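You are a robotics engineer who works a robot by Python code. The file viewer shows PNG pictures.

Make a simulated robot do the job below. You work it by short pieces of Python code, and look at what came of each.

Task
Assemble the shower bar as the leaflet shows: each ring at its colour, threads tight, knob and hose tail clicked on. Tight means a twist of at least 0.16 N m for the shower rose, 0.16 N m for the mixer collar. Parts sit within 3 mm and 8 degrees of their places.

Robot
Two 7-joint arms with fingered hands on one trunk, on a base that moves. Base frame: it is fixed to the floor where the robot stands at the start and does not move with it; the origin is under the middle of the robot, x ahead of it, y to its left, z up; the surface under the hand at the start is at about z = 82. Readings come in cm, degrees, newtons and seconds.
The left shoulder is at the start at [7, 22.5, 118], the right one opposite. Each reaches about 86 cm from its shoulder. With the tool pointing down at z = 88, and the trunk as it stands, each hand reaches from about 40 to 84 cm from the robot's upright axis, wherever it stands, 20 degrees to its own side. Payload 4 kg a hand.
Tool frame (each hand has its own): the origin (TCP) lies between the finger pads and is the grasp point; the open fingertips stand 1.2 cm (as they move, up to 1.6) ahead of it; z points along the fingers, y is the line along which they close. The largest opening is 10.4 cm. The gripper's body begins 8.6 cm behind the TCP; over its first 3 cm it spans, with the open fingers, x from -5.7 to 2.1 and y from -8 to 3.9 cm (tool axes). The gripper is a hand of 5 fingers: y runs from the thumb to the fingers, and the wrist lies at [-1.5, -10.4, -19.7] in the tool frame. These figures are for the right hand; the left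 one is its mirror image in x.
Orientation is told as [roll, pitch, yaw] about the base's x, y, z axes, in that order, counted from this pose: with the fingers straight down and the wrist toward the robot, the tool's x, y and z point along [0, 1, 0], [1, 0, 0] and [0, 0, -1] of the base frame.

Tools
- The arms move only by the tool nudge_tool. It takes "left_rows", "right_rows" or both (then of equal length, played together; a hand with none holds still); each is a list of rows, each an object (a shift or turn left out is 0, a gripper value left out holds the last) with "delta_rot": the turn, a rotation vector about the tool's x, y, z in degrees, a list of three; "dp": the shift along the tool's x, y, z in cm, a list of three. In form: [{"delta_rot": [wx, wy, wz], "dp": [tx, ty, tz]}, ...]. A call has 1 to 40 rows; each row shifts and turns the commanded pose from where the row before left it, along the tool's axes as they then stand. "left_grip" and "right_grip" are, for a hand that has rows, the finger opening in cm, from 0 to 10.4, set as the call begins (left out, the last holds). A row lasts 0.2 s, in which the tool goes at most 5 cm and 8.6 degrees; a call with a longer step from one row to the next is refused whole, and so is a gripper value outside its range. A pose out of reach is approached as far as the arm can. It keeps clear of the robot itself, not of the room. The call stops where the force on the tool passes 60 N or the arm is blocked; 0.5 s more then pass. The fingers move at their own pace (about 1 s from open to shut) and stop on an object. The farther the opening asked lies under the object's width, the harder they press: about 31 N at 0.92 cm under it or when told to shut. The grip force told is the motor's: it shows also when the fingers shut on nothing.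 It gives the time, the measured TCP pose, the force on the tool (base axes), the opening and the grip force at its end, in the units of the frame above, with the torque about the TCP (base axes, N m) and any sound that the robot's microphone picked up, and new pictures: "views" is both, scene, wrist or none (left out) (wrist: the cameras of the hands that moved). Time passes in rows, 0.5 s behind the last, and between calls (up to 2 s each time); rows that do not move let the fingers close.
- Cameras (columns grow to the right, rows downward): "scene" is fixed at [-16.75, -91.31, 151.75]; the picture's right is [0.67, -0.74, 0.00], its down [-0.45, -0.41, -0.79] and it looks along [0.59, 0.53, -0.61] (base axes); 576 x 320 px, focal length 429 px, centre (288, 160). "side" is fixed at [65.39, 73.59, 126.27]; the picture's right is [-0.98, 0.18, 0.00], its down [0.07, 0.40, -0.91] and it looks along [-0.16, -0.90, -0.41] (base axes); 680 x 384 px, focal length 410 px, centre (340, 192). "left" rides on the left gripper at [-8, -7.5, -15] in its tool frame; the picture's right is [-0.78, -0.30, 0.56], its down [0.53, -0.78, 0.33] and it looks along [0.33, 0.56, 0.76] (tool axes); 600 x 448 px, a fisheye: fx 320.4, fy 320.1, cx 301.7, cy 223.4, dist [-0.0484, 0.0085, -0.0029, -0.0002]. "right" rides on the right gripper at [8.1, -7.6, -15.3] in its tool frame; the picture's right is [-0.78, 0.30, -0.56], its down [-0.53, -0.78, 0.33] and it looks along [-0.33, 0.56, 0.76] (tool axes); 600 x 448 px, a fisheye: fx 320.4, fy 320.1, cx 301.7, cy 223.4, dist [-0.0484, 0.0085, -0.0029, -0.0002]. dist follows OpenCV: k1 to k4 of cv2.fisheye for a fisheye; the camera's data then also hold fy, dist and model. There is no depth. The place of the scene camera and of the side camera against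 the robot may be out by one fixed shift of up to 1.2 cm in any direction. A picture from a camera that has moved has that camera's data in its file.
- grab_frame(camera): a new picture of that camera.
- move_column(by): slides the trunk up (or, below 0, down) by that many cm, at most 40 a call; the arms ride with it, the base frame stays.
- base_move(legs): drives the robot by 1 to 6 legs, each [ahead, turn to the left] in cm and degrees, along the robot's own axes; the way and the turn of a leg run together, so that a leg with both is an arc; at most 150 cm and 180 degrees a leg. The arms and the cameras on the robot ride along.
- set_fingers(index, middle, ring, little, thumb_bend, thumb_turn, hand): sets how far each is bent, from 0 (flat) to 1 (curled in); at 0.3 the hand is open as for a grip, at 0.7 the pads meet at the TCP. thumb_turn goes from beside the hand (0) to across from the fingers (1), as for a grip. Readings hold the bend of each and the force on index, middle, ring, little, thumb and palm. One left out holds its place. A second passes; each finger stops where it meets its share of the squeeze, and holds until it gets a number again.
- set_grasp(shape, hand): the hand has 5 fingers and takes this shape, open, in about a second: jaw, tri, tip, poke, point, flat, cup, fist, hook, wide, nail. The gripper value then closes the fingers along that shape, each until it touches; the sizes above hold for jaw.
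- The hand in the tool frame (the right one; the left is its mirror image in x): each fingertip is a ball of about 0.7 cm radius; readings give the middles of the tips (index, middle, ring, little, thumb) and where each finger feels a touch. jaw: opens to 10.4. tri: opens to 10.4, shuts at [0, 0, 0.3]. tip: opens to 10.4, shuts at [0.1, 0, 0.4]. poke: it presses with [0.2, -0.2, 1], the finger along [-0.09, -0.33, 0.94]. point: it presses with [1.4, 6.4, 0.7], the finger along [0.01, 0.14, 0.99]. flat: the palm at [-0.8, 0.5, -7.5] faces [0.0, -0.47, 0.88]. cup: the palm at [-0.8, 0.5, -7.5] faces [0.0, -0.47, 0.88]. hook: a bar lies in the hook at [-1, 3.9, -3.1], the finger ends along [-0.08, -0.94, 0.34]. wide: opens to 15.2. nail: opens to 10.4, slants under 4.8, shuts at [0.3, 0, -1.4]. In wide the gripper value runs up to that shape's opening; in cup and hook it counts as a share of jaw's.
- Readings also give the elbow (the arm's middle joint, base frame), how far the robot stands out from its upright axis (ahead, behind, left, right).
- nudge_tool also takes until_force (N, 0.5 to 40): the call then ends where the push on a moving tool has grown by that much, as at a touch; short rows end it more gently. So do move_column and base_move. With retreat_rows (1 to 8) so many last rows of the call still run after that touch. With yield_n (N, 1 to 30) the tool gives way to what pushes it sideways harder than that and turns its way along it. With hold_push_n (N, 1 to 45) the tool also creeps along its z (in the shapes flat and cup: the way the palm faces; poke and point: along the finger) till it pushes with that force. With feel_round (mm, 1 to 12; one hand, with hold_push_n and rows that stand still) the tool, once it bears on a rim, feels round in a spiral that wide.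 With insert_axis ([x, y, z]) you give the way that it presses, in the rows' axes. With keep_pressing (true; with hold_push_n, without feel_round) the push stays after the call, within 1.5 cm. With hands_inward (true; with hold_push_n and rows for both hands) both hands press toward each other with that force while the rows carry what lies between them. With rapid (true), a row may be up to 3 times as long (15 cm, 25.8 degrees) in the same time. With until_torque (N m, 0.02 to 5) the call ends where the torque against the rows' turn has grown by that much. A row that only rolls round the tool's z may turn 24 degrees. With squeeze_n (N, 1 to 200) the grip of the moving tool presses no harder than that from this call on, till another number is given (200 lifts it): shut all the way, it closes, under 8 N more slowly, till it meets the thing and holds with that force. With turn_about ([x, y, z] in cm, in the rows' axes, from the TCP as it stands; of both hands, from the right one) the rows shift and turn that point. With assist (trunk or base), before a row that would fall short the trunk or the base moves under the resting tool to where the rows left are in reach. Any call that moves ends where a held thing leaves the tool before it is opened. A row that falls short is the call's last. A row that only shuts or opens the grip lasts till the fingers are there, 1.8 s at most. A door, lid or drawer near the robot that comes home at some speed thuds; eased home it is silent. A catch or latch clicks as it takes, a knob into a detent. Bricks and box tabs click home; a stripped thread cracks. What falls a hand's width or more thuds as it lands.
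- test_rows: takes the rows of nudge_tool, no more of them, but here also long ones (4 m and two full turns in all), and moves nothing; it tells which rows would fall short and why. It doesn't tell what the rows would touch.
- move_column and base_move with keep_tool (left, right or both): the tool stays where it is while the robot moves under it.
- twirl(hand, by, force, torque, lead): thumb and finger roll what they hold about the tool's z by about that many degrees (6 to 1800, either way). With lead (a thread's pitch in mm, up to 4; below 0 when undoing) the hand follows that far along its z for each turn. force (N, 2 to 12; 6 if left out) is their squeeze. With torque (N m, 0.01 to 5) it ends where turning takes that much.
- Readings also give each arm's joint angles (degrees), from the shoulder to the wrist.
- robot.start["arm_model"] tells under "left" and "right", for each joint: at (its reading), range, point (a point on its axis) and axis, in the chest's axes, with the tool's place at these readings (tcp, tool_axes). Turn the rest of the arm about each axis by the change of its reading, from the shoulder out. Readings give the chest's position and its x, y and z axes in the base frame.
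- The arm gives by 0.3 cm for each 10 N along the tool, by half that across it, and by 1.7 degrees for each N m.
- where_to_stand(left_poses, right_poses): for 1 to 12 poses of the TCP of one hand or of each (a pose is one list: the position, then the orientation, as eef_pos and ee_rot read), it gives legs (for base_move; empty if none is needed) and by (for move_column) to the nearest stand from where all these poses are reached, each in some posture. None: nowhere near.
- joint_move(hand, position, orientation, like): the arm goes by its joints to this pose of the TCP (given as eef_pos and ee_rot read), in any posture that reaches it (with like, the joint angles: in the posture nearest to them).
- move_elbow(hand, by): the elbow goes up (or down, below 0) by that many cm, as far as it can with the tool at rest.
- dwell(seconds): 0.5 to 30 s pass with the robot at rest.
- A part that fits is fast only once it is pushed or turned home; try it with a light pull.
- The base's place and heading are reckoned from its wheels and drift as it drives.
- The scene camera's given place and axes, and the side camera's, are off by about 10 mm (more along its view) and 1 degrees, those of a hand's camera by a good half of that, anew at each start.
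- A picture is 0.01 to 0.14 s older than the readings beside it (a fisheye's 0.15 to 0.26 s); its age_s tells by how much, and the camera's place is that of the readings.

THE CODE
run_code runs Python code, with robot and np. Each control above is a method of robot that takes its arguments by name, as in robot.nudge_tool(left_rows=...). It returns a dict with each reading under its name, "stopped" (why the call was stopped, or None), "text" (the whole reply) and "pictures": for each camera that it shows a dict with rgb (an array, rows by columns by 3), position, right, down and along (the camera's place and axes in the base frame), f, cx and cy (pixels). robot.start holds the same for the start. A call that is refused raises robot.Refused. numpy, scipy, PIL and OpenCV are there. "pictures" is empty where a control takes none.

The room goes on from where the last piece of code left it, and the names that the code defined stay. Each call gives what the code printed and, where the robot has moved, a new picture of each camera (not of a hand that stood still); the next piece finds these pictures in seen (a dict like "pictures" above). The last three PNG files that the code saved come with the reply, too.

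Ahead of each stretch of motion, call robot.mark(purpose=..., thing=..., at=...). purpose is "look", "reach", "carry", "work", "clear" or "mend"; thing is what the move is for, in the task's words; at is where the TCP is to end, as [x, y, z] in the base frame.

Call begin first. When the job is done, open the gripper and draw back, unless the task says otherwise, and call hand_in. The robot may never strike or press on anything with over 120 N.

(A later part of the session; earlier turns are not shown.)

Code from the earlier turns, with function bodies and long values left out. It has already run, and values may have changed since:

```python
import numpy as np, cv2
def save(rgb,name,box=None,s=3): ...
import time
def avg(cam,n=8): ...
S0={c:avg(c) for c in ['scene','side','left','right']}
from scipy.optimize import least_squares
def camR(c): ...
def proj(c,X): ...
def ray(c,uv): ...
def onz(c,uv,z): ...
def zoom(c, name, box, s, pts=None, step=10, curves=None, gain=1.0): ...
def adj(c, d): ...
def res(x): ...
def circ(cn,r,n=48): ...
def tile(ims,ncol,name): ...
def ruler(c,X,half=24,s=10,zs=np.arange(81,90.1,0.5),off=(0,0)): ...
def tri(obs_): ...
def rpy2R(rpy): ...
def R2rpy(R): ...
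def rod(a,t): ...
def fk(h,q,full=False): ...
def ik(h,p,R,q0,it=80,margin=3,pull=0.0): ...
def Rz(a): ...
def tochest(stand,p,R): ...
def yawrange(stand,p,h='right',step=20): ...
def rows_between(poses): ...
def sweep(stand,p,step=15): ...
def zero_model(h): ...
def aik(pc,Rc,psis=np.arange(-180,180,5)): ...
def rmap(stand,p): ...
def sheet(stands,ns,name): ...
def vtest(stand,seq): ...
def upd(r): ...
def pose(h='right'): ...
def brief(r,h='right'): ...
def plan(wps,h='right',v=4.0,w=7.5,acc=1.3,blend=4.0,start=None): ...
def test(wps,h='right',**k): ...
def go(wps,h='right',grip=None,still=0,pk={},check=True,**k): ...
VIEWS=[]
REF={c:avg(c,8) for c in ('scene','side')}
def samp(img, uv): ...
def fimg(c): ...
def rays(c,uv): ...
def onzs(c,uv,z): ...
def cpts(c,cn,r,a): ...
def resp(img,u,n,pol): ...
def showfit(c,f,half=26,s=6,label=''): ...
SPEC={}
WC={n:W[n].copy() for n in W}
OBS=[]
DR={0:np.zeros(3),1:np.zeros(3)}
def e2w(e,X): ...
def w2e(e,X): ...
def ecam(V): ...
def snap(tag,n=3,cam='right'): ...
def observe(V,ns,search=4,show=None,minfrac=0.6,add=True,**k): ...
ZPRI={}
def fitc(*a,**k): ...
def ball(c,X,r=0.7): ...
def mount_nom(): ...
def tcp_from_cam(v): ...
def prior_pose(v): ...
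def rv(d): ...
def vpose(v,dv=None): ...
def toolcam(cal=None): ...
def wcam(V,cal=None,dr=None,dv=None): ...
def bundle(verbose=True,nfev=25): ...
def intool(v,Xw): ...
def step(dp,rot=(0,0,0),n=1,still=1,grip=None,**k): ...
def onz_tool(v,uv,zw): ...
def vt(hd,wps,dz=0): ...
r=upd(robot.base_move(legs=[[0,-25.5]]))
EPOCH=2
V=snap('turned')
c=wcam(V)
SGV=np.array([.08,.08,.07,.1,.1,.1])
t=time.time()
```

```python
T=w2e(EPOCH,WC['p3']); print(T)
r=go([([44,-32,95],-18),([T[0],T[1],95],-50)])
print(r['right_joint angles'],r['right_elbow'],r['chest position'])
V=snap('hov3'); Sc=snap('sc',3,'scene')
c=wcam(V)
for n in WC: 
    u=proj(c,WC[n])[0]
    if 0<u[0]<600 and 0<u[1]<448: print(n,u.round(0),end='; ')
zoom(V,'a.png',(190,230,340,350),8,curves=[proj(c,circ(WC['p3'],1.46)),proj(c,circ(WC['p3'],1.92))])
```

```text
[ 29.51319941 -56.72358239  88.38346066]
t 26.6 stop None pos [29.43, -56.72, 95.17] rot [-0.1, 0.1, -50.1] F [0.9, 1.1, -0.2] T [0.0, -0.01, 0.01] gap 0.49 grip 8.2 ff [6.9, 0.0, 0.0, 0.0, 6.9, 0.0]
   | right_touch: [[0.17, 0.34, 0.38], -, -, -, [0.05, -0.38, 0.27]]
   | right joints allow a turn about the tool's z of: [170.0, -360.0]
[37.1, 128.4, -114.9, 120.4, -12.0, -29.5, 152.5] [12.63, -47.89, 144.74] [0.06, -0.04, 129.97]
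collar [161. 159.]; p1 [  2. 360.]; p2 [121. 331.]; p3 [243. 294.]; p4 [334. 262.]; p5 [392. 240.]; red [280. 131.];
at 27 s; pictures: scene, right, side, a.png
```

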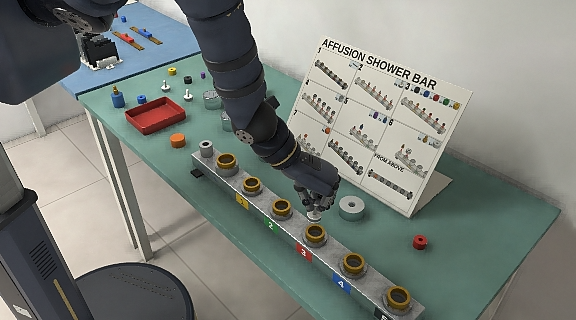

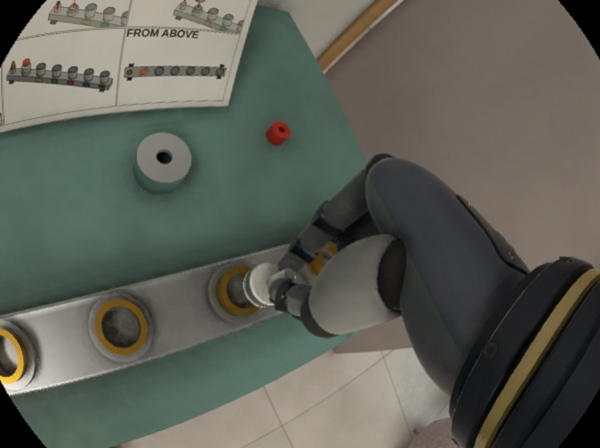

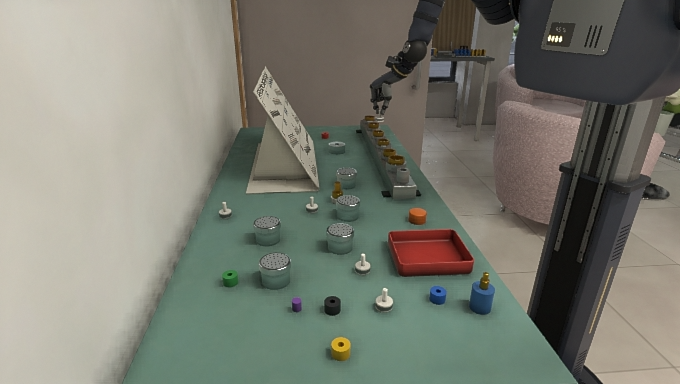

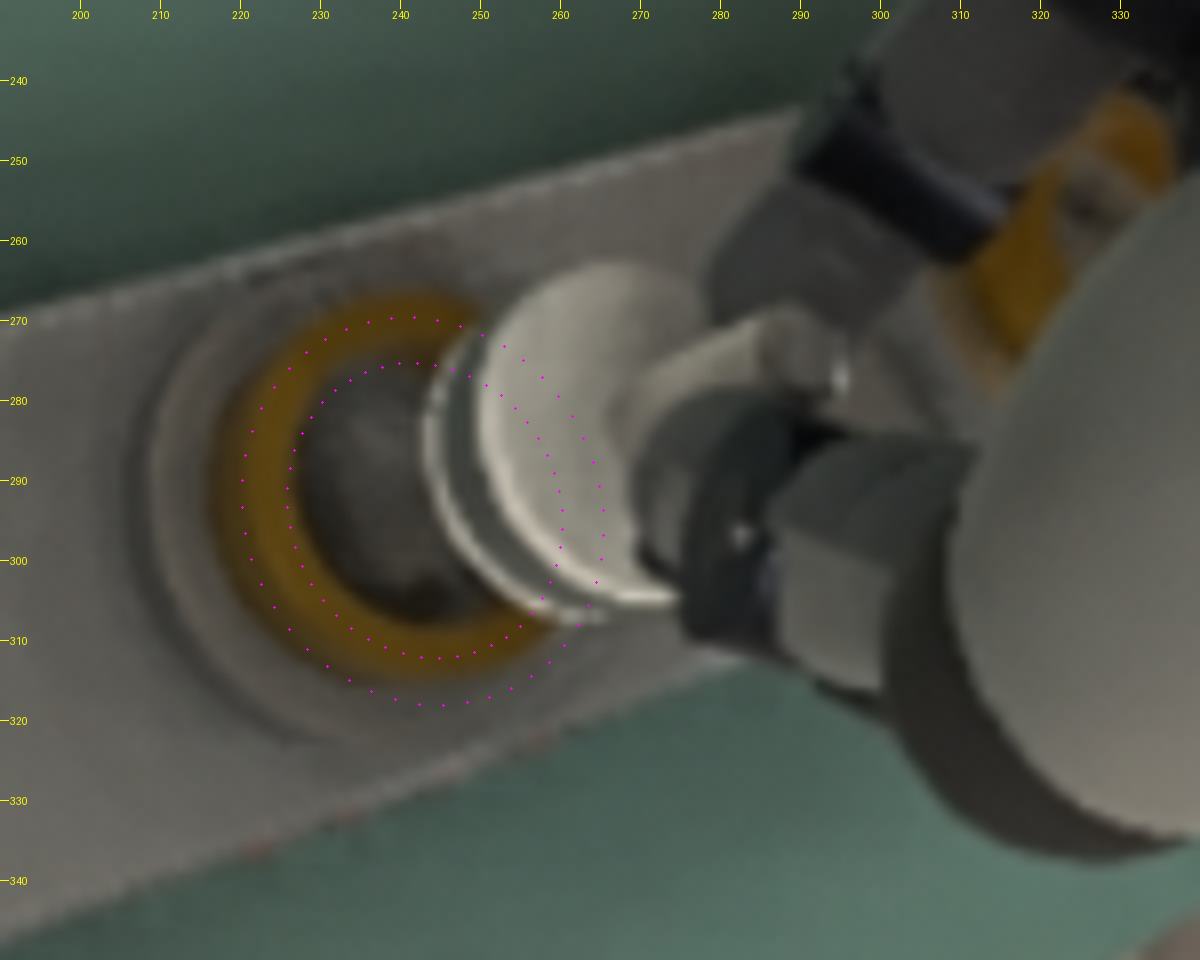

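```python
BR=np.array([1,0.3,-1.3])
PS=[(1.46,0,-BR,(-80,80)),(1.92,0,BR,(100,260))]
c=wcam(V)
f2=fitc(c,WC['p2'],PS,search=5,freer=True); print(f2['c'],f2['r'],f2['n'],f2['tot'])
f2b=fitc(c,f2['c'],[(1.46,0,-BR),(1.92,0,BR)],search=0,freer=True); print(f2b['c'],f2b['r'],f2b['n'],f2b['tot'])
f3=fitc(c,WC['p3'],[(1.46,0,-BR,(-95,95)),(1.92,0,BR,[(-105,-85),(85,105)])],search=5,freer=True); print(f3['c'],f3['r'],f3['n'],f3['tot'])
tile([showfit(c,f2,36,9),showfit(c,f3,36,9)],2,'a.png')
zoom(V,'b.png',(0,0,270,130),5.5,gain=1.4,step=0)
zoom(Sc,'c.png',(285,185,345,255),14)
```

```text
Traceback (most recent call last):
  File "code32", line 5, in <module>
    f2=fitc(c,WC['p2'],PS,search=5,freer=True); print(f2['c'],f2['r'],f2['n'],f2['tot'])
                                                      ~~^^^^^
TypeError: 'NoneType' object is not subscriptable
at 27 s; pictures: none, as the robot has not moved
```

```python
def resp(img,u,n,pol):
    if isinstance(pol,str): return (0.5*(samp(img,u+1.3*n)+samp(img,u-1.3*n))-samp(img,u)).mean(-1)*2
    g=samp(img,u-0.6*n)-samp(img,u+0.6*n)
    if np.isscalar(pol): return np.linalg.norm(g,axis=-1)/1.7 if pol==0 else pol*g.mean(-1)
    return g@np.array(pol,float)
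f2=fitc(c,WC['p2'],PS,search=5,freer=True); print(f2['c'],f2['r'],f2['n'],f2['tot'])
f2b=fitc(c,f2['c'],[(1.46,0,-BR),(1.92,0,BR)],search=0,freer=True); print(f2b['c'],f2b['r'],f2b['n'],f2b['tot'])
f3=fitc(c,WC['p3'],[(1.46,0,-BR,(-95,95)),(1.92,0,BR,[(-105,-85),(85,105)])],search=5,freer=True); print(f3['c'],f3['r'],f3['n'],f3['tot'])
tile([showfit(c,f2,36,9),showfit(c,f3,36,9)],2,'a.png')
zoom(V,'b.png',(0,0,270,130),5.5,gain=1.4,step=0)
zoom(Sc,'c.png',(285,185,345,255),14)
```

```text
[ 30.7447327  -46.96306421  88.38346065] [1.44347875 1.9003511 ] 64 64
[ 30.74157005 -46.95709012  88.38346065] [1.43473065 1.90048379] 144 144
[ 29.80903987 -56.90238401  88.38346066] [1.43650449 1.8960845 ] 46 46
at 27 s; pictures: a.png, b.png, c.png
```

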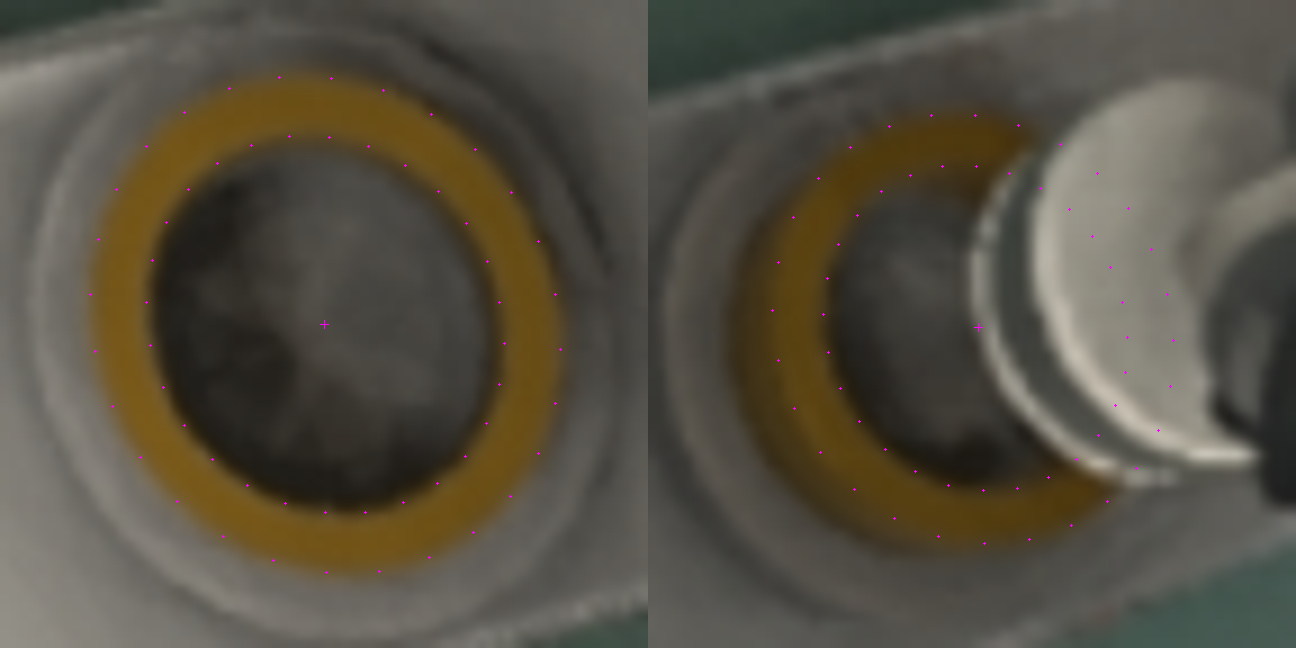

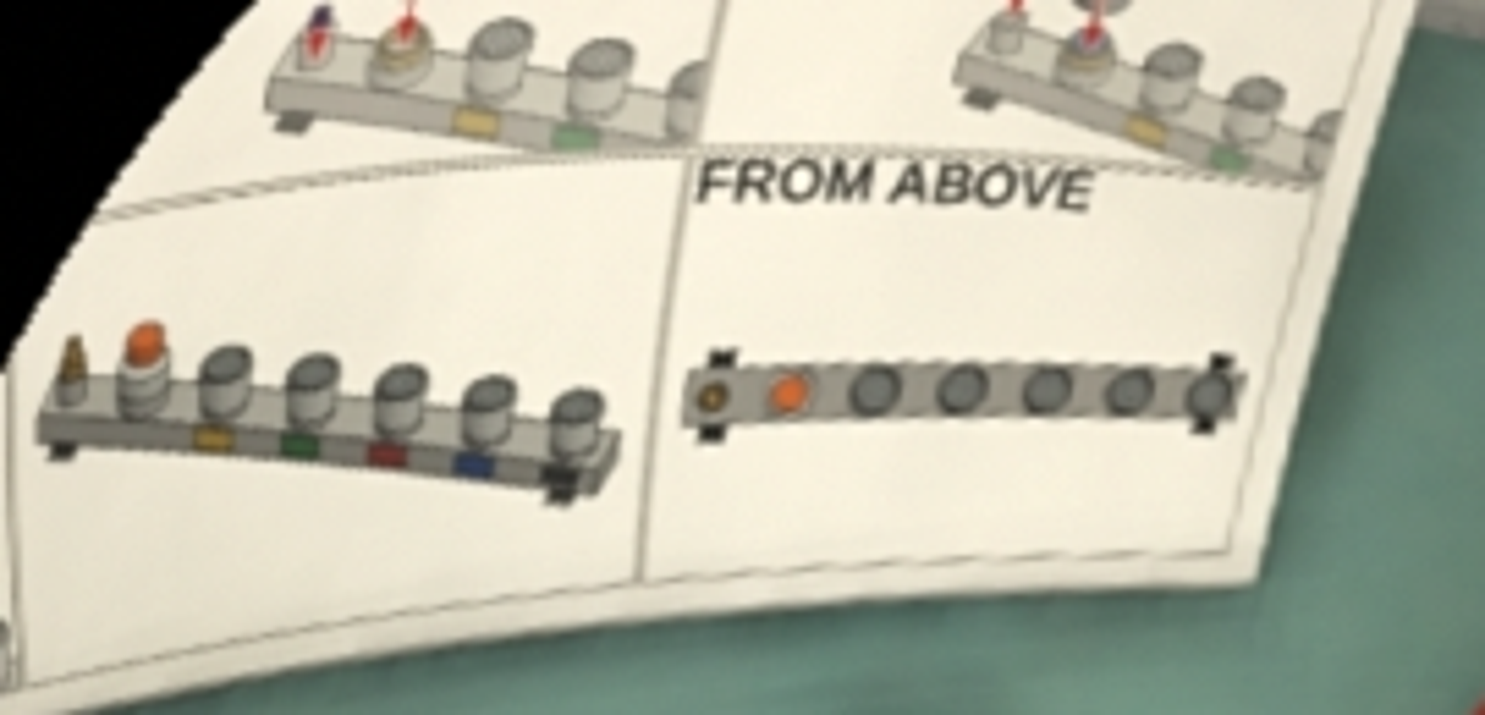

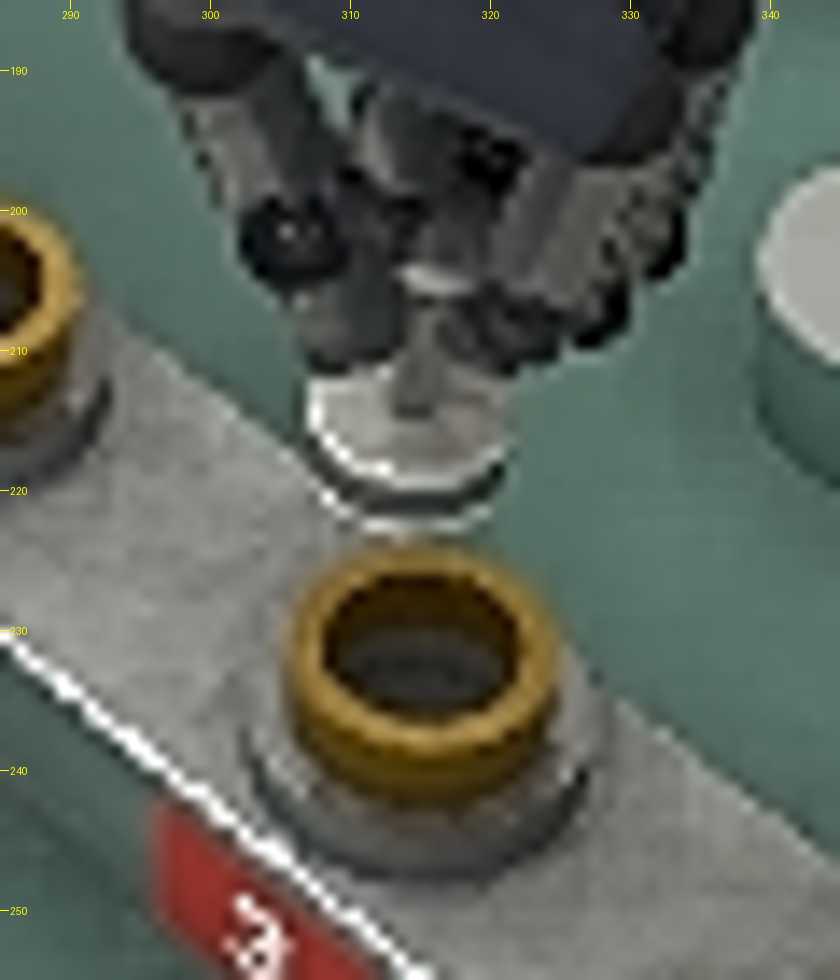

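```python
def addobs(v,n,uv,sg=0.2):
    OBS[:]=[o for o in OBS if not(o[0] is v and o[1]==n)]; OBS.append((v,n,np.array(uv),sg))
PS=[(1.44,0,-BR,(-80,80)),(1.90,0,BR,(100,260))]
PSocc=[(1.44,0,-BR,(-95,95)),(1.90,0,BR,[(-105,-85),(85,105)])]
addobs(V,'p2',f2b['uv']); addobs(V,'p3',f3['uv'])
SPEC['collar']=[(0.78,0,-1),(2.85,0,0)]
observe(V,['collar','red'],5)
ZPRI.clear()
cs=wcam(REF['scene']); ims=[]
for n in ['p1','p2','p3','p4','p5']:
    f=fitc(cs,WC[n],[(1.44,0,-1),(1.90,0,BR,(95,265)),(1.90,0,1,(-60,60))],search=1.5,freer=True,win=1.0); print(n,(f['c']-WC[n]).round(2),f['r'].round(2),f['n'],f['tot']); addobs(REF['scene'],n,f['uv'],0.15); ims.append(showfit(cs,f,13,11))
# held pin
p_,R_=vpose(V); H=e2w(EPOCH,p_+R_@[0.15,-0.07,2.1])
PH=[(1.39,0,1,(-85,75))]
fh=fitc(c,H,[(1.39,0,1,(-120,120))],search=3,freer=True); print(intool(V,fh['c']),fh['r'],fh['n'],fh['tot']); ims.append(showfit(c,fh,30,286/60))
Sc['epoch']=0; c2=wcam(Sc)
fs=fitc(c2,H,[(1.39,0,1,(-100,100))],search=2,freer=True,win=1.0); print(intool(V,fs['c']),fs['r'],fs['n'],fs['tot']); ims.append(showfit(c2,fs,13,11))
tile(ims,4,'a.png')
WC['H3']=H; addobs(V,'H3',fh['uv']); addobs(Sc,'H3',fs['uv'],0.25)
s=bundle()
print({n:WC[n].round(2) for n in ['inlet','mixer','p1','p2','p3','p4','p5']})
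print('pin',intool(V,WC['H3']),'port',intool(V,WC['p3']),'world diff',WC['p3']-WC['H3'])
```

```text
hov3 collar [ 0.19 -0.39] [0.8  2.82] 125 / 144 
  hov3 red [ 0.13 -0.35] [0.42 1.31] 139 / 144 
p1 [ 0.01 -0.    0.  ] [1.42 1.96 1.94] 130 130
p2 [ 0. -0.  0.] [1.41 1.96 1.91] 130 130
p3 [-0. -0.  0.] [1.42 1.94 1.9 ] 130 130
p4 [ 0.   -0.01  0.  ] [1.43 1.92 1.91] 130 130
p5 [-0.01  0.    0.  ] [1.43 1.92 1.9 ] 130 130
[ 0.21954887 -0.11566133  2.10000666] [1.40613401] 42 48
[-0.04321675 -0.29372489  2.10014329] [1.42476543] 37 40
HE [ 0.796  0.367 -0.18  -0.074  0.063 -0.644] +- [0.043 0.048 0.1   0.099 0.092 0.112]
drift {1: [-0.05, 0.17, -0.31], 2: [-0.03, 0.07, 0.03]}
rms px: hovP1 0.09, atP1 0.22, gripP1 0.03, carry1 0.05, turned 0.09, atP1b 0.06, hov3 0.06, sc 0.06
tips [ 1.2 -1.1 -0.6  2.5 -0.3 -0.4  0.3  1.2  0.4 -0.4  0.8 -0.3  0.6  1.1
  0.2  0.5]
z {'RA': 86.46, 'P1': 83.42, 'yellow': 83.86, 'p1': 88.24}
  dv carry1 [ 0.1  -0.06  0.04 -0.02 -0.04 -0.05]
  dv turned [ 0.01 -0.07 -0.03  0.04  0.   -0.01]
  dv atP1b [ 0.04  0.04 -0.01 -0.    0.    0.02]
  dv hov3 [-0.01  0.07 -0.04 -0.01  0.02  0.05]
{'inlet': array([ 33.2 , -18.91,  89.25]), 'mixer': array([ 32.43, -27.39,  89.48]), 'p1': array([ 31.57, -36.79,  88.24]), 'p2': array([ 30.63, -46.76,  88.24]), 'p3': array([ 29.71, -56.75,  88.24]), 'p4': array([ 28.78, -66.69,  88.24]), 'p5': array([ 27.85, -76.66,  88.24])}
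pin [ 0.13509253 -0.03889015  2.30199481] port [0.11698852 0.34587862 6.91315623] world diff [ 0.22984522 -0.30631402 -4.61134766]
at 27 s; pictures: a.png
```

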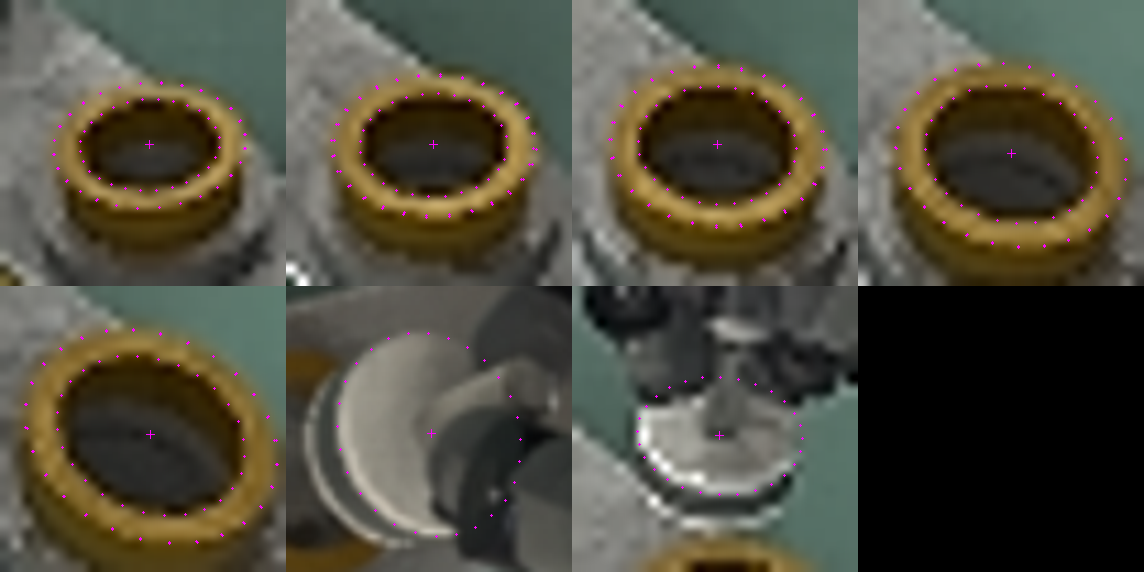

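```python
def wstep(dw,n=None,still=1,level=False,**k):
    p,R=pose(); 
    if VIEWS and np.linalg.norm(vpose(VIEWS[-1])[0]-p)<0.5: R=vpose(VIEWS[-1])[1]
    dw=np.array(dw,float); n=n or max(1,int(np.ceil(np.linalg.norm(dw)/1.2)))
    return step(R.T@dw,n=n,still=still,**k)
r=wstep([0.23,-0.31,-3.15])
V=snap('pre3'); Sc=snap('sc',3,'scene'); Sc['epoch']=0
c=wcam(V); c2=wcam(Sc)
def near_fit(c,n,arc=75): return fitc(c,WC[n],[(1.44,0,-BR,(-arc,arc)),(1.90,0,BR,[(-110,-85),(85,110)])],search=4,freer=True)
f3=near_fit(c,'p3',60); f2=fitc(c,WC['p2'],PS,search=4,freer=True)
print((f3['c']-WC['p3']).round(2),f3['r'],f3['n'],f3['tot'],(f2['c']-WC['p2']).round(2))
p_,R_=vpose(V); H=e2w(EPOCH,p_+R_@[0.135,-0.04,2.3])
fh=fitc(c,H,[(1.39,0,1,(-120,120))],search=3,freer=True); print(intool(V,fh['c']),fh['r'],fh['n'],fh['tot'])
fs=fitc(c2,H,[(1.39,0,1,(-100,100))],search=2,freer=True,win=1.0); print(intool(V,fs['c']),fs['r'],fs['n'],fs['tot'])
print('hand: port-pin',(f3['c']-fh['c']).round(3),' scene: port-pin',(WC['p3']-fs['c']).round(3))
tile([showfit(c,f3,40,8),showfit(c2,fs,20,16)],2,'a.png')
```

```text
t 27.8 stop None pos [29.72, -57.09, 91.9] rot [-0.1, 0.0, -50.1] F [-0.8, 0.4, 0.1] T [0.0, -0.02, 0.0] gap 0.49 grip 7.9 ff [6.9, 0.0, 0.1, 0.1, 6.9, 0.0]
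   | right_touch: [[0.18, 0.34, 0.43], -, -, -, [0.1, -0.44, 0.27]]
   | right joints allow a turn about the tool's z of: [170.0, -360.0]
[-0.08 -0.13  0.  ] [1.5242755  1.91375512] 34 34 [-0.09 -0.02  0.  ]
[ 0.13373667 -0.03669008  2.30000004] [1.42716264] 42 48
[ 0.2670966  -0.09226719  2.29997164] [1.40311836] 40 40
hand: port-pin [-0.166 -0.008 -1.337]  scene: port-pin [-0.153 -0.007 -1.337]
at 28 s; pictures: scene, right, side, a.png
```

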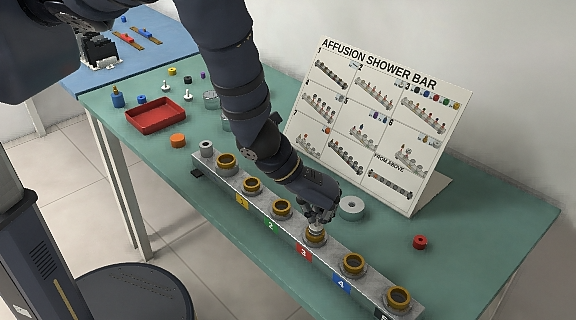

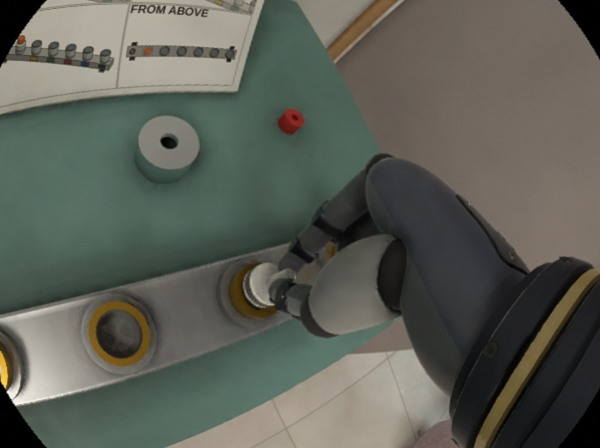

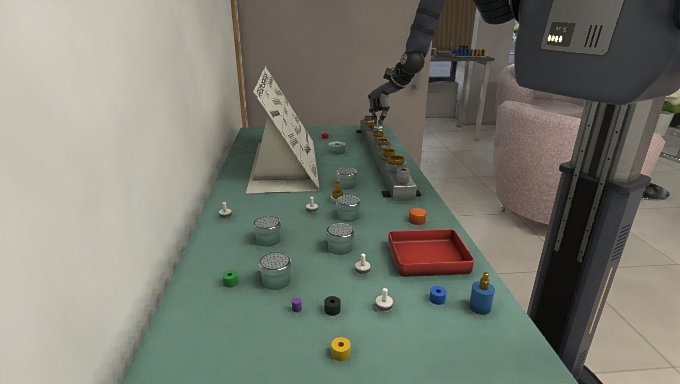

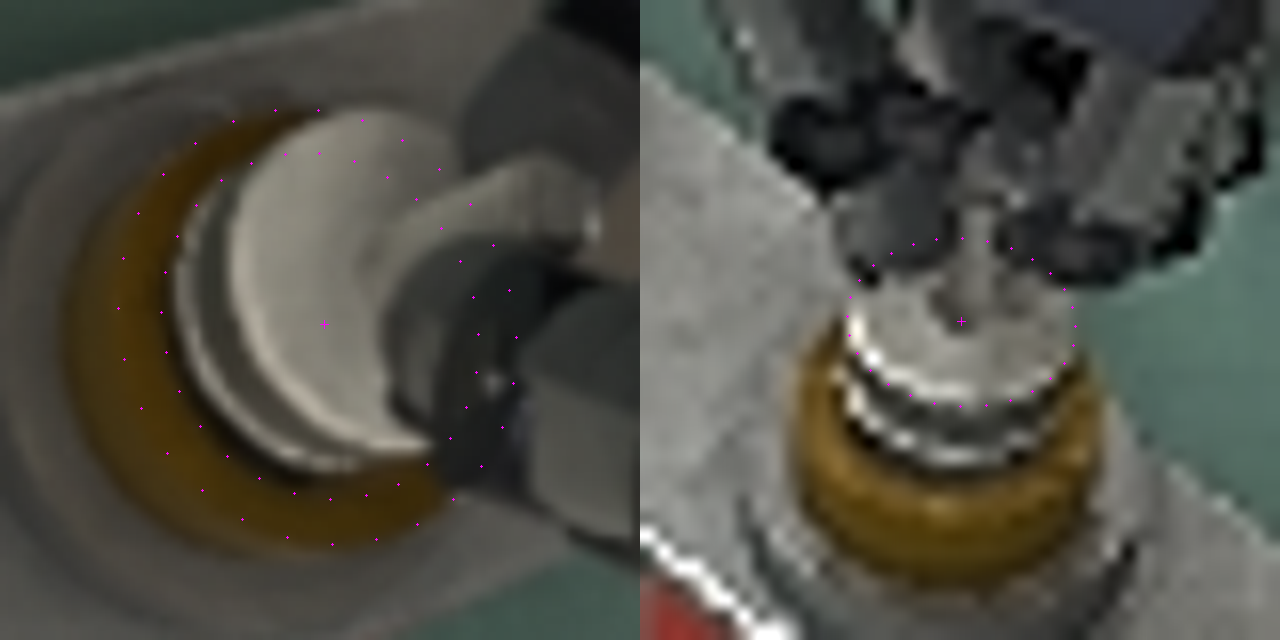

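```python
addobs(V,'p2',f2['uv']); observe(V,['collar','red'],5)
def wrows(steps):
    R=vpose(VIEWS[-1])[1] if np.linalg.norm(vpose(VIEWS[-1])[0]-pose()[0])<0.5 else pose()[1]
    return [dict(dp=[float(v) for v in R.T@np.array(s_,float)]) for s_ in steps]
def wrun(steps,**k):
    r=upd(robot.nudge_tool(right_rows=wrows(steps),**k)); brief(r); return r
r=wrun([[-0.15,0.03,0]]+[[0,0,-0.1]]*6+[[0,0,-0.25]]*5+[[0,0,-0.12]]*7,until_force=2.5)
V=snap('in3'); Sc=snap('sc',3,'scene'); Sc['epoch']=0
tile([zoom(V,None,(225,235,325,335),6.4,gain=1.4),zoom(Sc,None,(295,205,335,245),16)],2,'a.png')
```

```text
pre3 collar [ 0.   -0.07] [0.82 2.83] 136 / 144 
  pre3 red [-0.04 -0.08] [0.42 1.33] 141 / 144 
t 32.1 stop stopped in row 19 (right hand): the force on the tool changed by as much as was asked; the commanded pose now lies on the row's line, as far along as the tool got pos [29.59, -56.98, 89.42] rot [-0.1, 0.0, -50.1] F [0.0, 0.0, 0.8] T [0.0, 0.0, 0.0] gap 0.47 grip 8.1 ff [7.5, 0.0, 0.0, 0.0, 7.5, 0.0]
   | right_touch: [[0.05, 0.42, 0.41], -, -, -, [0.1, -0.43, 0.27]]
   | right joints allow a turn about the tool's z of: [120.0, -40.0]
   | stopped in row 19 (right hand): the force on the tool changed by as much as was asked; the commanded pose now lies on the row's line, as far along as the tool got
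at 32 s; pictures: scene, right, side, a.png
```

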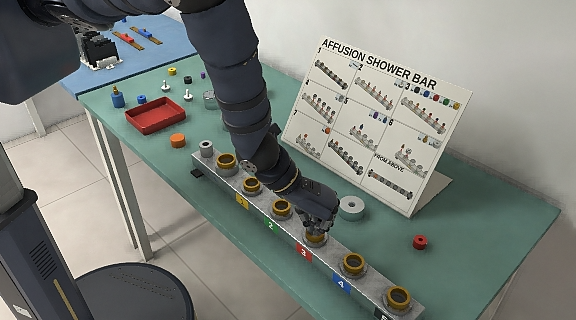

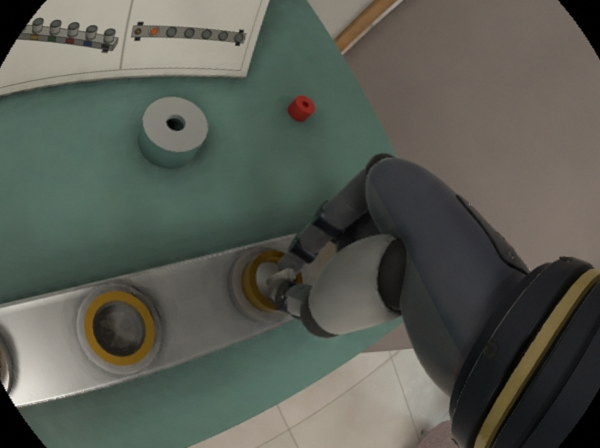

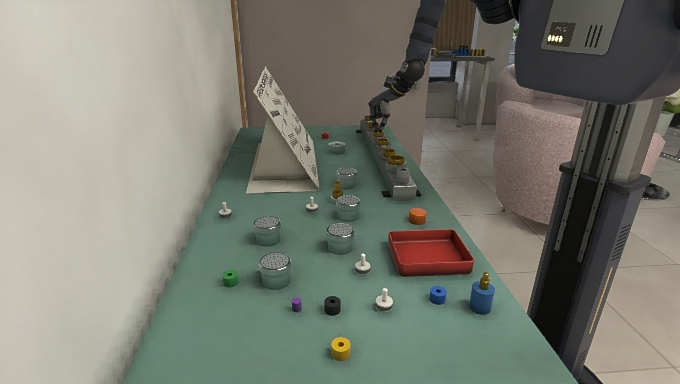

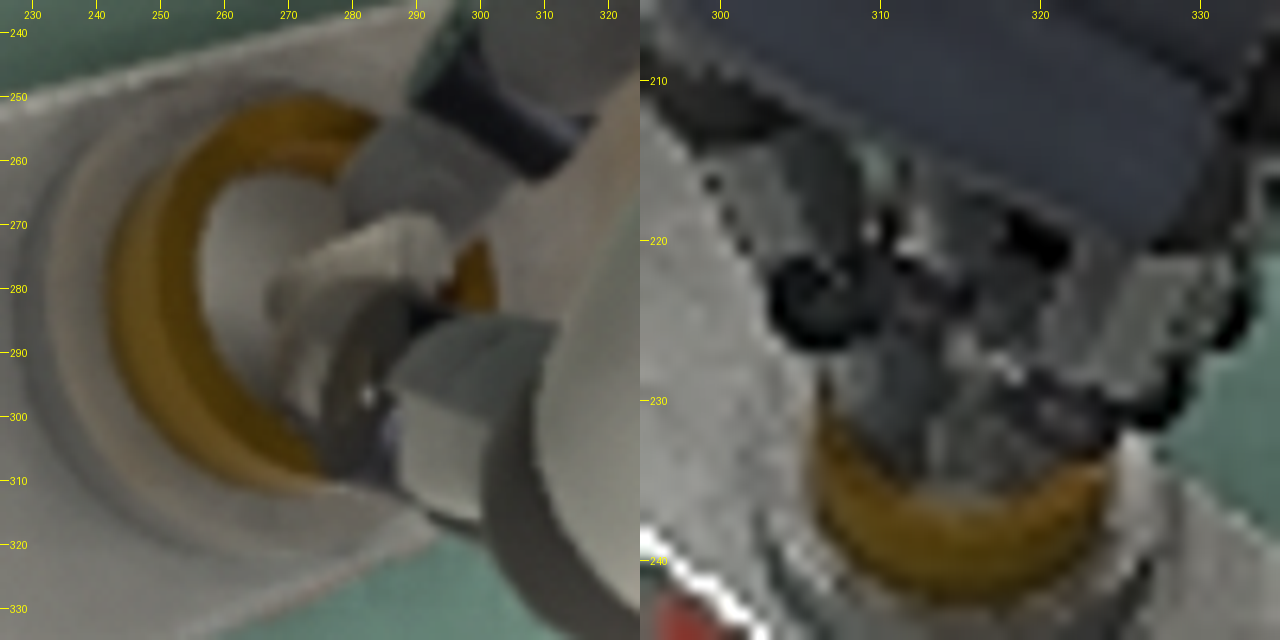

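```python
f2=fitc(wcam(V),WC['p2'],PS,search=4,freer=True); addobs(V,'p2',f2['uv']); observe(V,['collar','red'],5)
for n in ['p1','p2','p3','p4','p5']: SPEC[n]=PS
WC['RE']=onz(wcam(S0['right']),(138.75,318.75),WC['RA'][2])
GONE={'P1','H3','cart','tail'}
def solve_view(V,sg=None):
    os_=[o for o in OBS if o[0] is V]
    X=np.array([WC[o[1]] for o in os_]); uv=np.array([o[2] for o in os_]); sg=np.array([o[3] for o in os_])[:,None]*1.5
    s=least_squares(lambda d:np.r_[((proj(wcam(V,dv=d),X)-uv)/sg).ravel(),d/SGV],np.zeros(6),loss='soft_l1'); V['dv']=s.x
    print('  dv',s.x.round(2),'res',np.abs(s.fun[:-6]).max().round(1),[o[1] for o in os_]); return s.x
def auto(V,extra=(),skip=(),search=5,quiet=True):
    c=wcam(V); fimg(V); out={}
    for n in WC:
        if n in GONE or n in skip or n not in SPEC: continue
        u=proj(c,WC[n])[0]
        if not(18<u[0]<582 and 15<u[1]<433 and np.hypot(u[0]-300,u[1]-224)<325): continue
        if np.linalg.norm(WC[n]-c['position'])>48: continue
        if handmask(u[None])[0]==False and n not in extra: continue
        f=fitc(c,WC[n],SPEC[n],search=search,freer=True,mask=handmask)
        if f is None: continue
        full=sum(72 if len(s_)<4 else 32 for s_ in SPEC[n])
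        if f['n']>=(0.5 if n in extra else 0.78)*full and np.abs(f['r']-[s_[0] for s_ in SPEC[n]]).max()<0.07:
            addobs(V,n,f['uv'],0.2 if f['n']>0.78*full else 0.3); out[n]=f
        elif n in extra: print('  rejected',n,f['n'],full,f['r'])
    return out
HM=np.zeros((448,600),np.uint8); cv2.fillPoly(HM,[np.array([(380,148),(600,230),(600,448),(445,448),(440,395),(402,330),(330,355),(300,338),(312,290),(316,265),(300,235),(325,185)])],1)
def handmask(u):
    i=np.clip(u.astype(int),[0,0],[599,447]); return HM[i[:,1],i[:,0]]==0
robot.mark(purpose='clear',thing='first valve pin, seated in port 3',at=[29.6,-57,95])
p,R=pose()
r=step([0,0,-0.0],still=1,grip=1.3)
T=w2e(EPOCH,WC['P5'])
robot.mark(purpose='reach',thing='second valve pin',at=[float(T[0]),float(T[1]),85.5])
r=go([(p+[0,0,6],None),([43,-31,95.5],-20),([56,-11,95],-10),([T[0],T[1],93],-10),([T[0],T[1],88.2],-10)],pk=dict(blend=5))
print(r['right_joint angles'],r['right_elbow'])
V=snap('hovP5'); o=auto(V,extra=['P5']); solve_view(V); print(intool(V,onz(wcam(V),o['P5']['uv'],WC['P5'][2])))
Sc=snap('sc',4,'scene'); Sc['epoch']=0
tile([showfit(wcam(V),o['P5'],40,8),zoom(Sc,None,(295,210,335,250),16)],2,'a.png')
```

```text
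in3 collar [ 0.03 -0.06] [0.82 2.81] 134 / 144 
  in3 red [-0.07  0.01] [0.41 1.32] 139 / 144 
t 33.2 stop None pos [29.58, -57.09, 89.4] rot [-0.1, 0.0, -50.1] F [1.1, 0.5, -0.2] T [0.0, -0.01, -0.01] gap 1.24 grip 0.1 ff [0.0, 0.0, 0.0, 0.0, 0.3, 0.0]
   | left_mean force: [-0.13, -0.32, -0.03]
   | right_mean force: [0.44, 0.36, 0.69]
   | right joints allow a turn about the tool's z of: [120.0, -40.0]
t 38.7 stop None pos [77.58, -14.13, 88.31] rot [0.0, 0.0, -9.9] F [0.3, 0.4, 0.7] T [0.0, 0.01, 0.01] gap 1.44 grip 0.0 ff [0.1, 0.0, 0.0, 0.0, 0.0, 0.1]
   | right joints allow a turn about the tool's z of: [60.0, -70.0]
[54.7, 42.6, -66.1, 62.1, 35.4, -54.8, 61.0] [41.78, -30.63, 115.82]
  dv [-0.07  0.03 -0.02  0.    0.01 -0.  ] res 0.3 ['P5']
[-0.16042295  0.05515723  4.85672839]
at 39 s; pictures: scene, right, side, a.png
```

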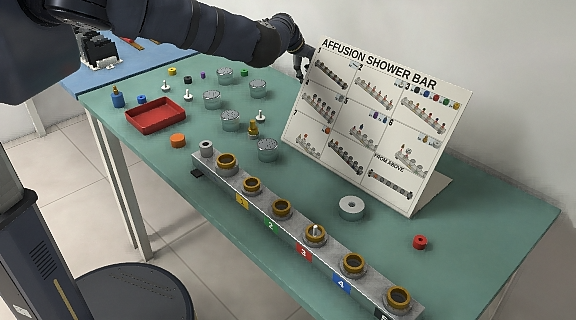

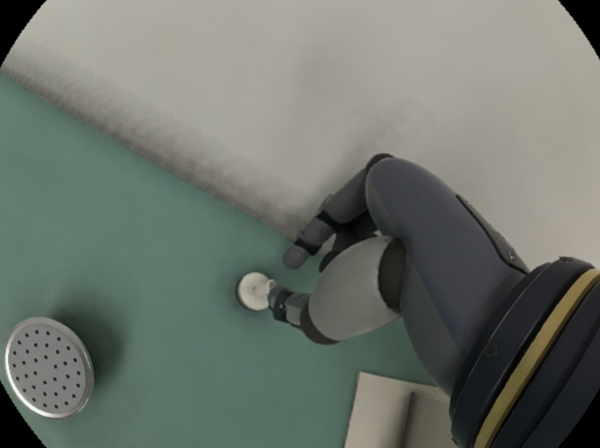

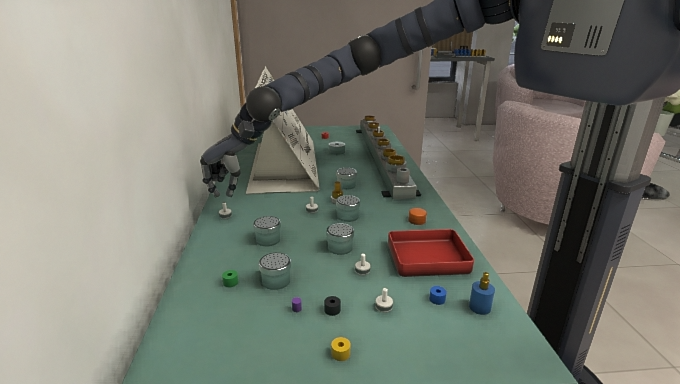

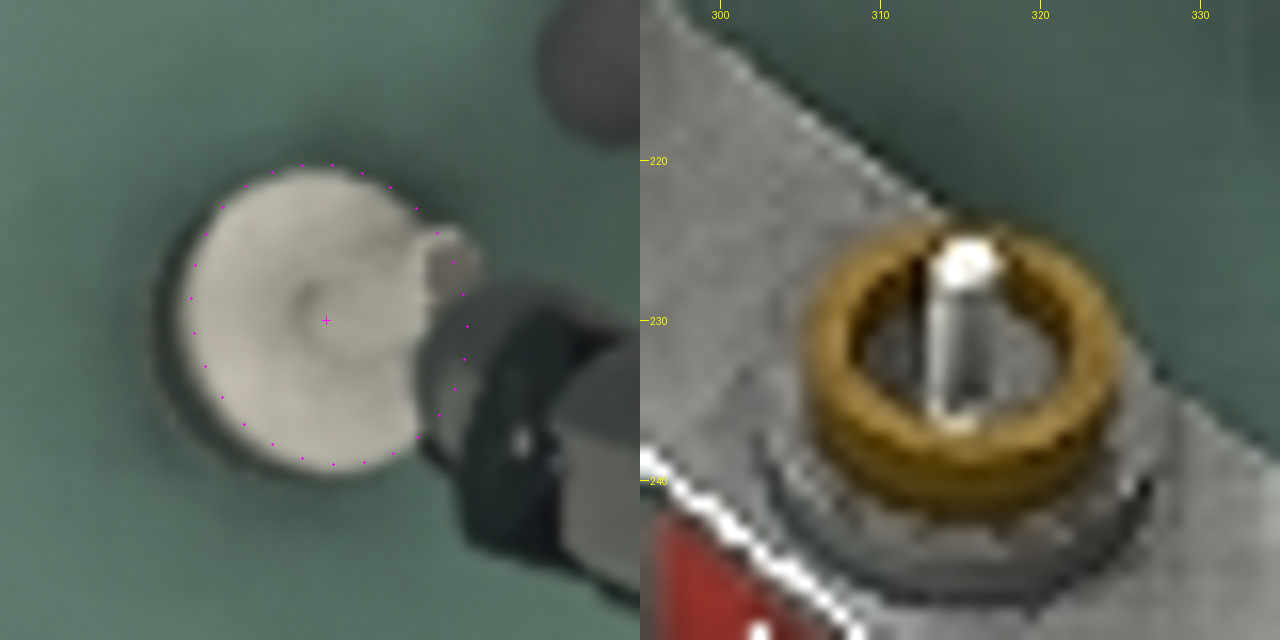

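```python
def tstep(dp,lead=True,n=None,**k):
    # sideways part first, blended into a straight way down
    dp=np.array(dp,float); n=n or max(2,int(np.ceil(abs(dp[2])/0.9)))
    rows=[dict(dp=[float(dp[0]*w),float(dp[1]*w),float(dp[2]/n)]) for w in ([1.0]+[0]*(n-1) if n<3 else [0.7,0.3]+[0]*(n-2))]
    g=k.pop('grip',None); a={} if g is None else dict(right_grip=g)
    r=upd(robot.nudge_tool(right_rows=rows,**a,**k)); brief(r); return r
def see_target(tag,n,n_=3):
    V=snap(tag,n_); o=auto(V,extra=[n]); solve_view(V)
    X=intool(V,onz(wcam(V),o[n]['uv'],WC[n][2])); print('  ',n,'in tool',X.round(3),'r',o[n]['r'].round(3)); return V,X,o[n]
PINAIM=np.array([0.17,-0.05,2.05])
X=intool(V,onz(wcam(V),o['P5']['uv'],WC['P5'][2]))
r=tstep(X-PINAIM)
V,X,f=see_target('atP5','P5')
if abs(X[0]-PINAIM[0])<0.14 and abs(X[1]-PINAIM[1])<0.2:
    r=step([0,0,0],still=0,grip=0,squeeze_n=8)
    V=snap('gripP5'); GONE.add('P5')
    f=fitc(wcam(V),WC['P5'],[(1.39,0,1,(-120,120))],search=4,freer=True); print(intool(V,f['c']),f['uv'])
zoom(V,'b.png',(235,230,335,330),6)
```

```text
t 40.0 stop None pos [77.52, -14.5, 85.64] rot [-0.1, 0.0, -9.9] F [0.5, -0.6, -0.2] T [-0.01, 0.01, -0.05] gap 1.44 grip 0.0 ff [0.1, 0.0, 0.0, 0.1, 0.1, 0.0]
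   | right joints allow a turn about the tool's z of: [50.0, -30.0]
  dv [ 0.07  0.18 -0.01  0.   -0.   -0.  ] res 0.3 ['P5']
   P5 in tool [ 0.027 -0.006  2.112] r [1.409]
at 40 s; pictures: scene, right, side, b.png
```

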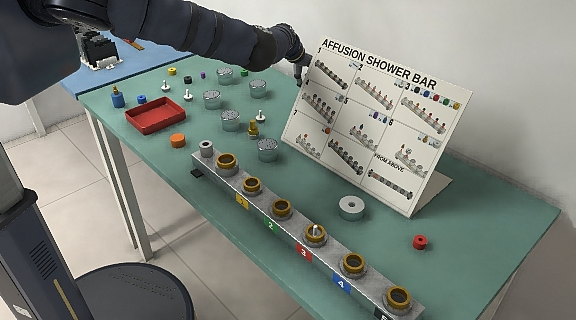

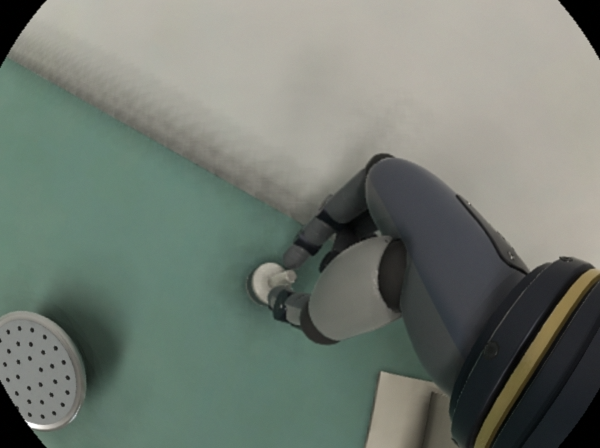

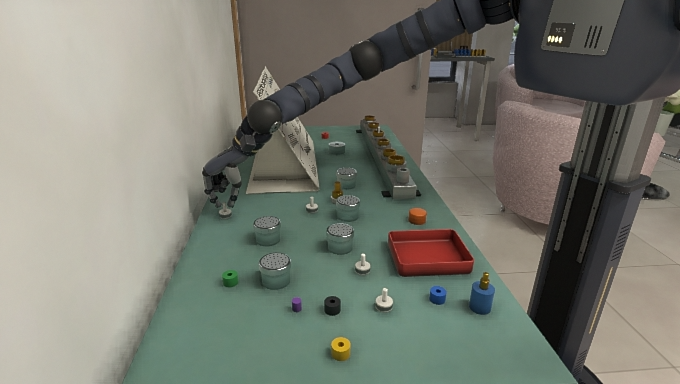

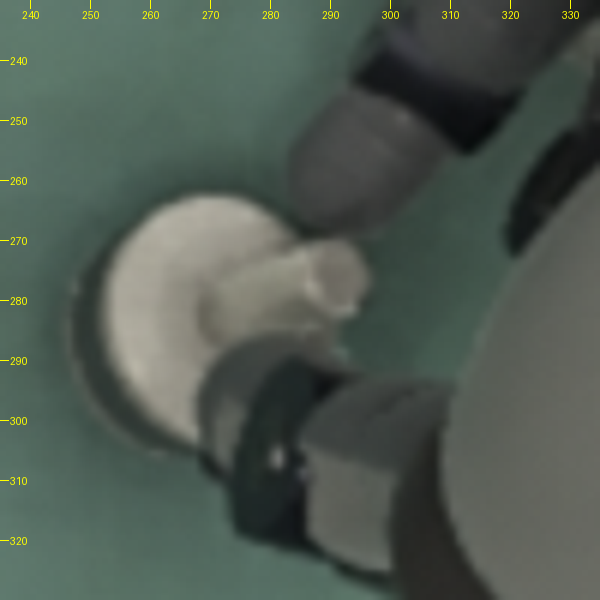

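```python
r=step([-0.12,0.04,0.05],still=0)
r=step([0,0,0],still=0,grip=0,squeeze_n=8)
V=snap('gripP5'); GONE.add('P5')
f=fitc(wcam(V),WC['P5'],[(1.39,0,1,(-120,120))],search=4,freer=True); print(intool(V,f['c']),f['uv'],r['right_fingertips'])
zoom(V,'b.png',(235,230,335,330),6)
```

```text
t 40.5 stop None pos [77.45, -14.63, 85.51] rot [-0.1, 0.0, -9.9] F [0.1, -0.6, -0.5] T [-0.02, 0.0, 0.0] gap 1.44 grip 0.0 ff [0.0, 0.1, 0.0, 0.0, 0.0, 0.0]
   | right joints allow a turn about the tool's z of: [50.0, -30.0]
t 41.8 stop None pos [77.44, -14.64, 85.5] rot [-0.1, 0.0, -9.9] F [-0.3, 0.6, 0.4] T [0.01, -0.05, 0.0] gap 0.53 grip 7.9 ff [6.5, 0.1, 0.0, 0.0, 6.4, 0.1]
   | left_mean force: [-0.13, -0.14, -0.2]
   | right_mean force: [0.26, -0.03, 0.19]
   | right_touch: [[0.25, 0.34, 0.41], -, -, -, [0.18, -0.4, 0.34]]
   | right joints allow a turn about the tool's z of: [50.0, -30.0]
[ 0.274005   -0.07071962  2.08409038] [269.25051616 282.76777106] [[0.2, 0.75, 0.43], [-0.88, -0.41, -5.17], [-2.48, -0.67, -6.11], [-3.53, -0.75, -6.64], [-0.01, -1.06, 0.21]]
at 42 s; pictures: scene, right, side, b.png
```

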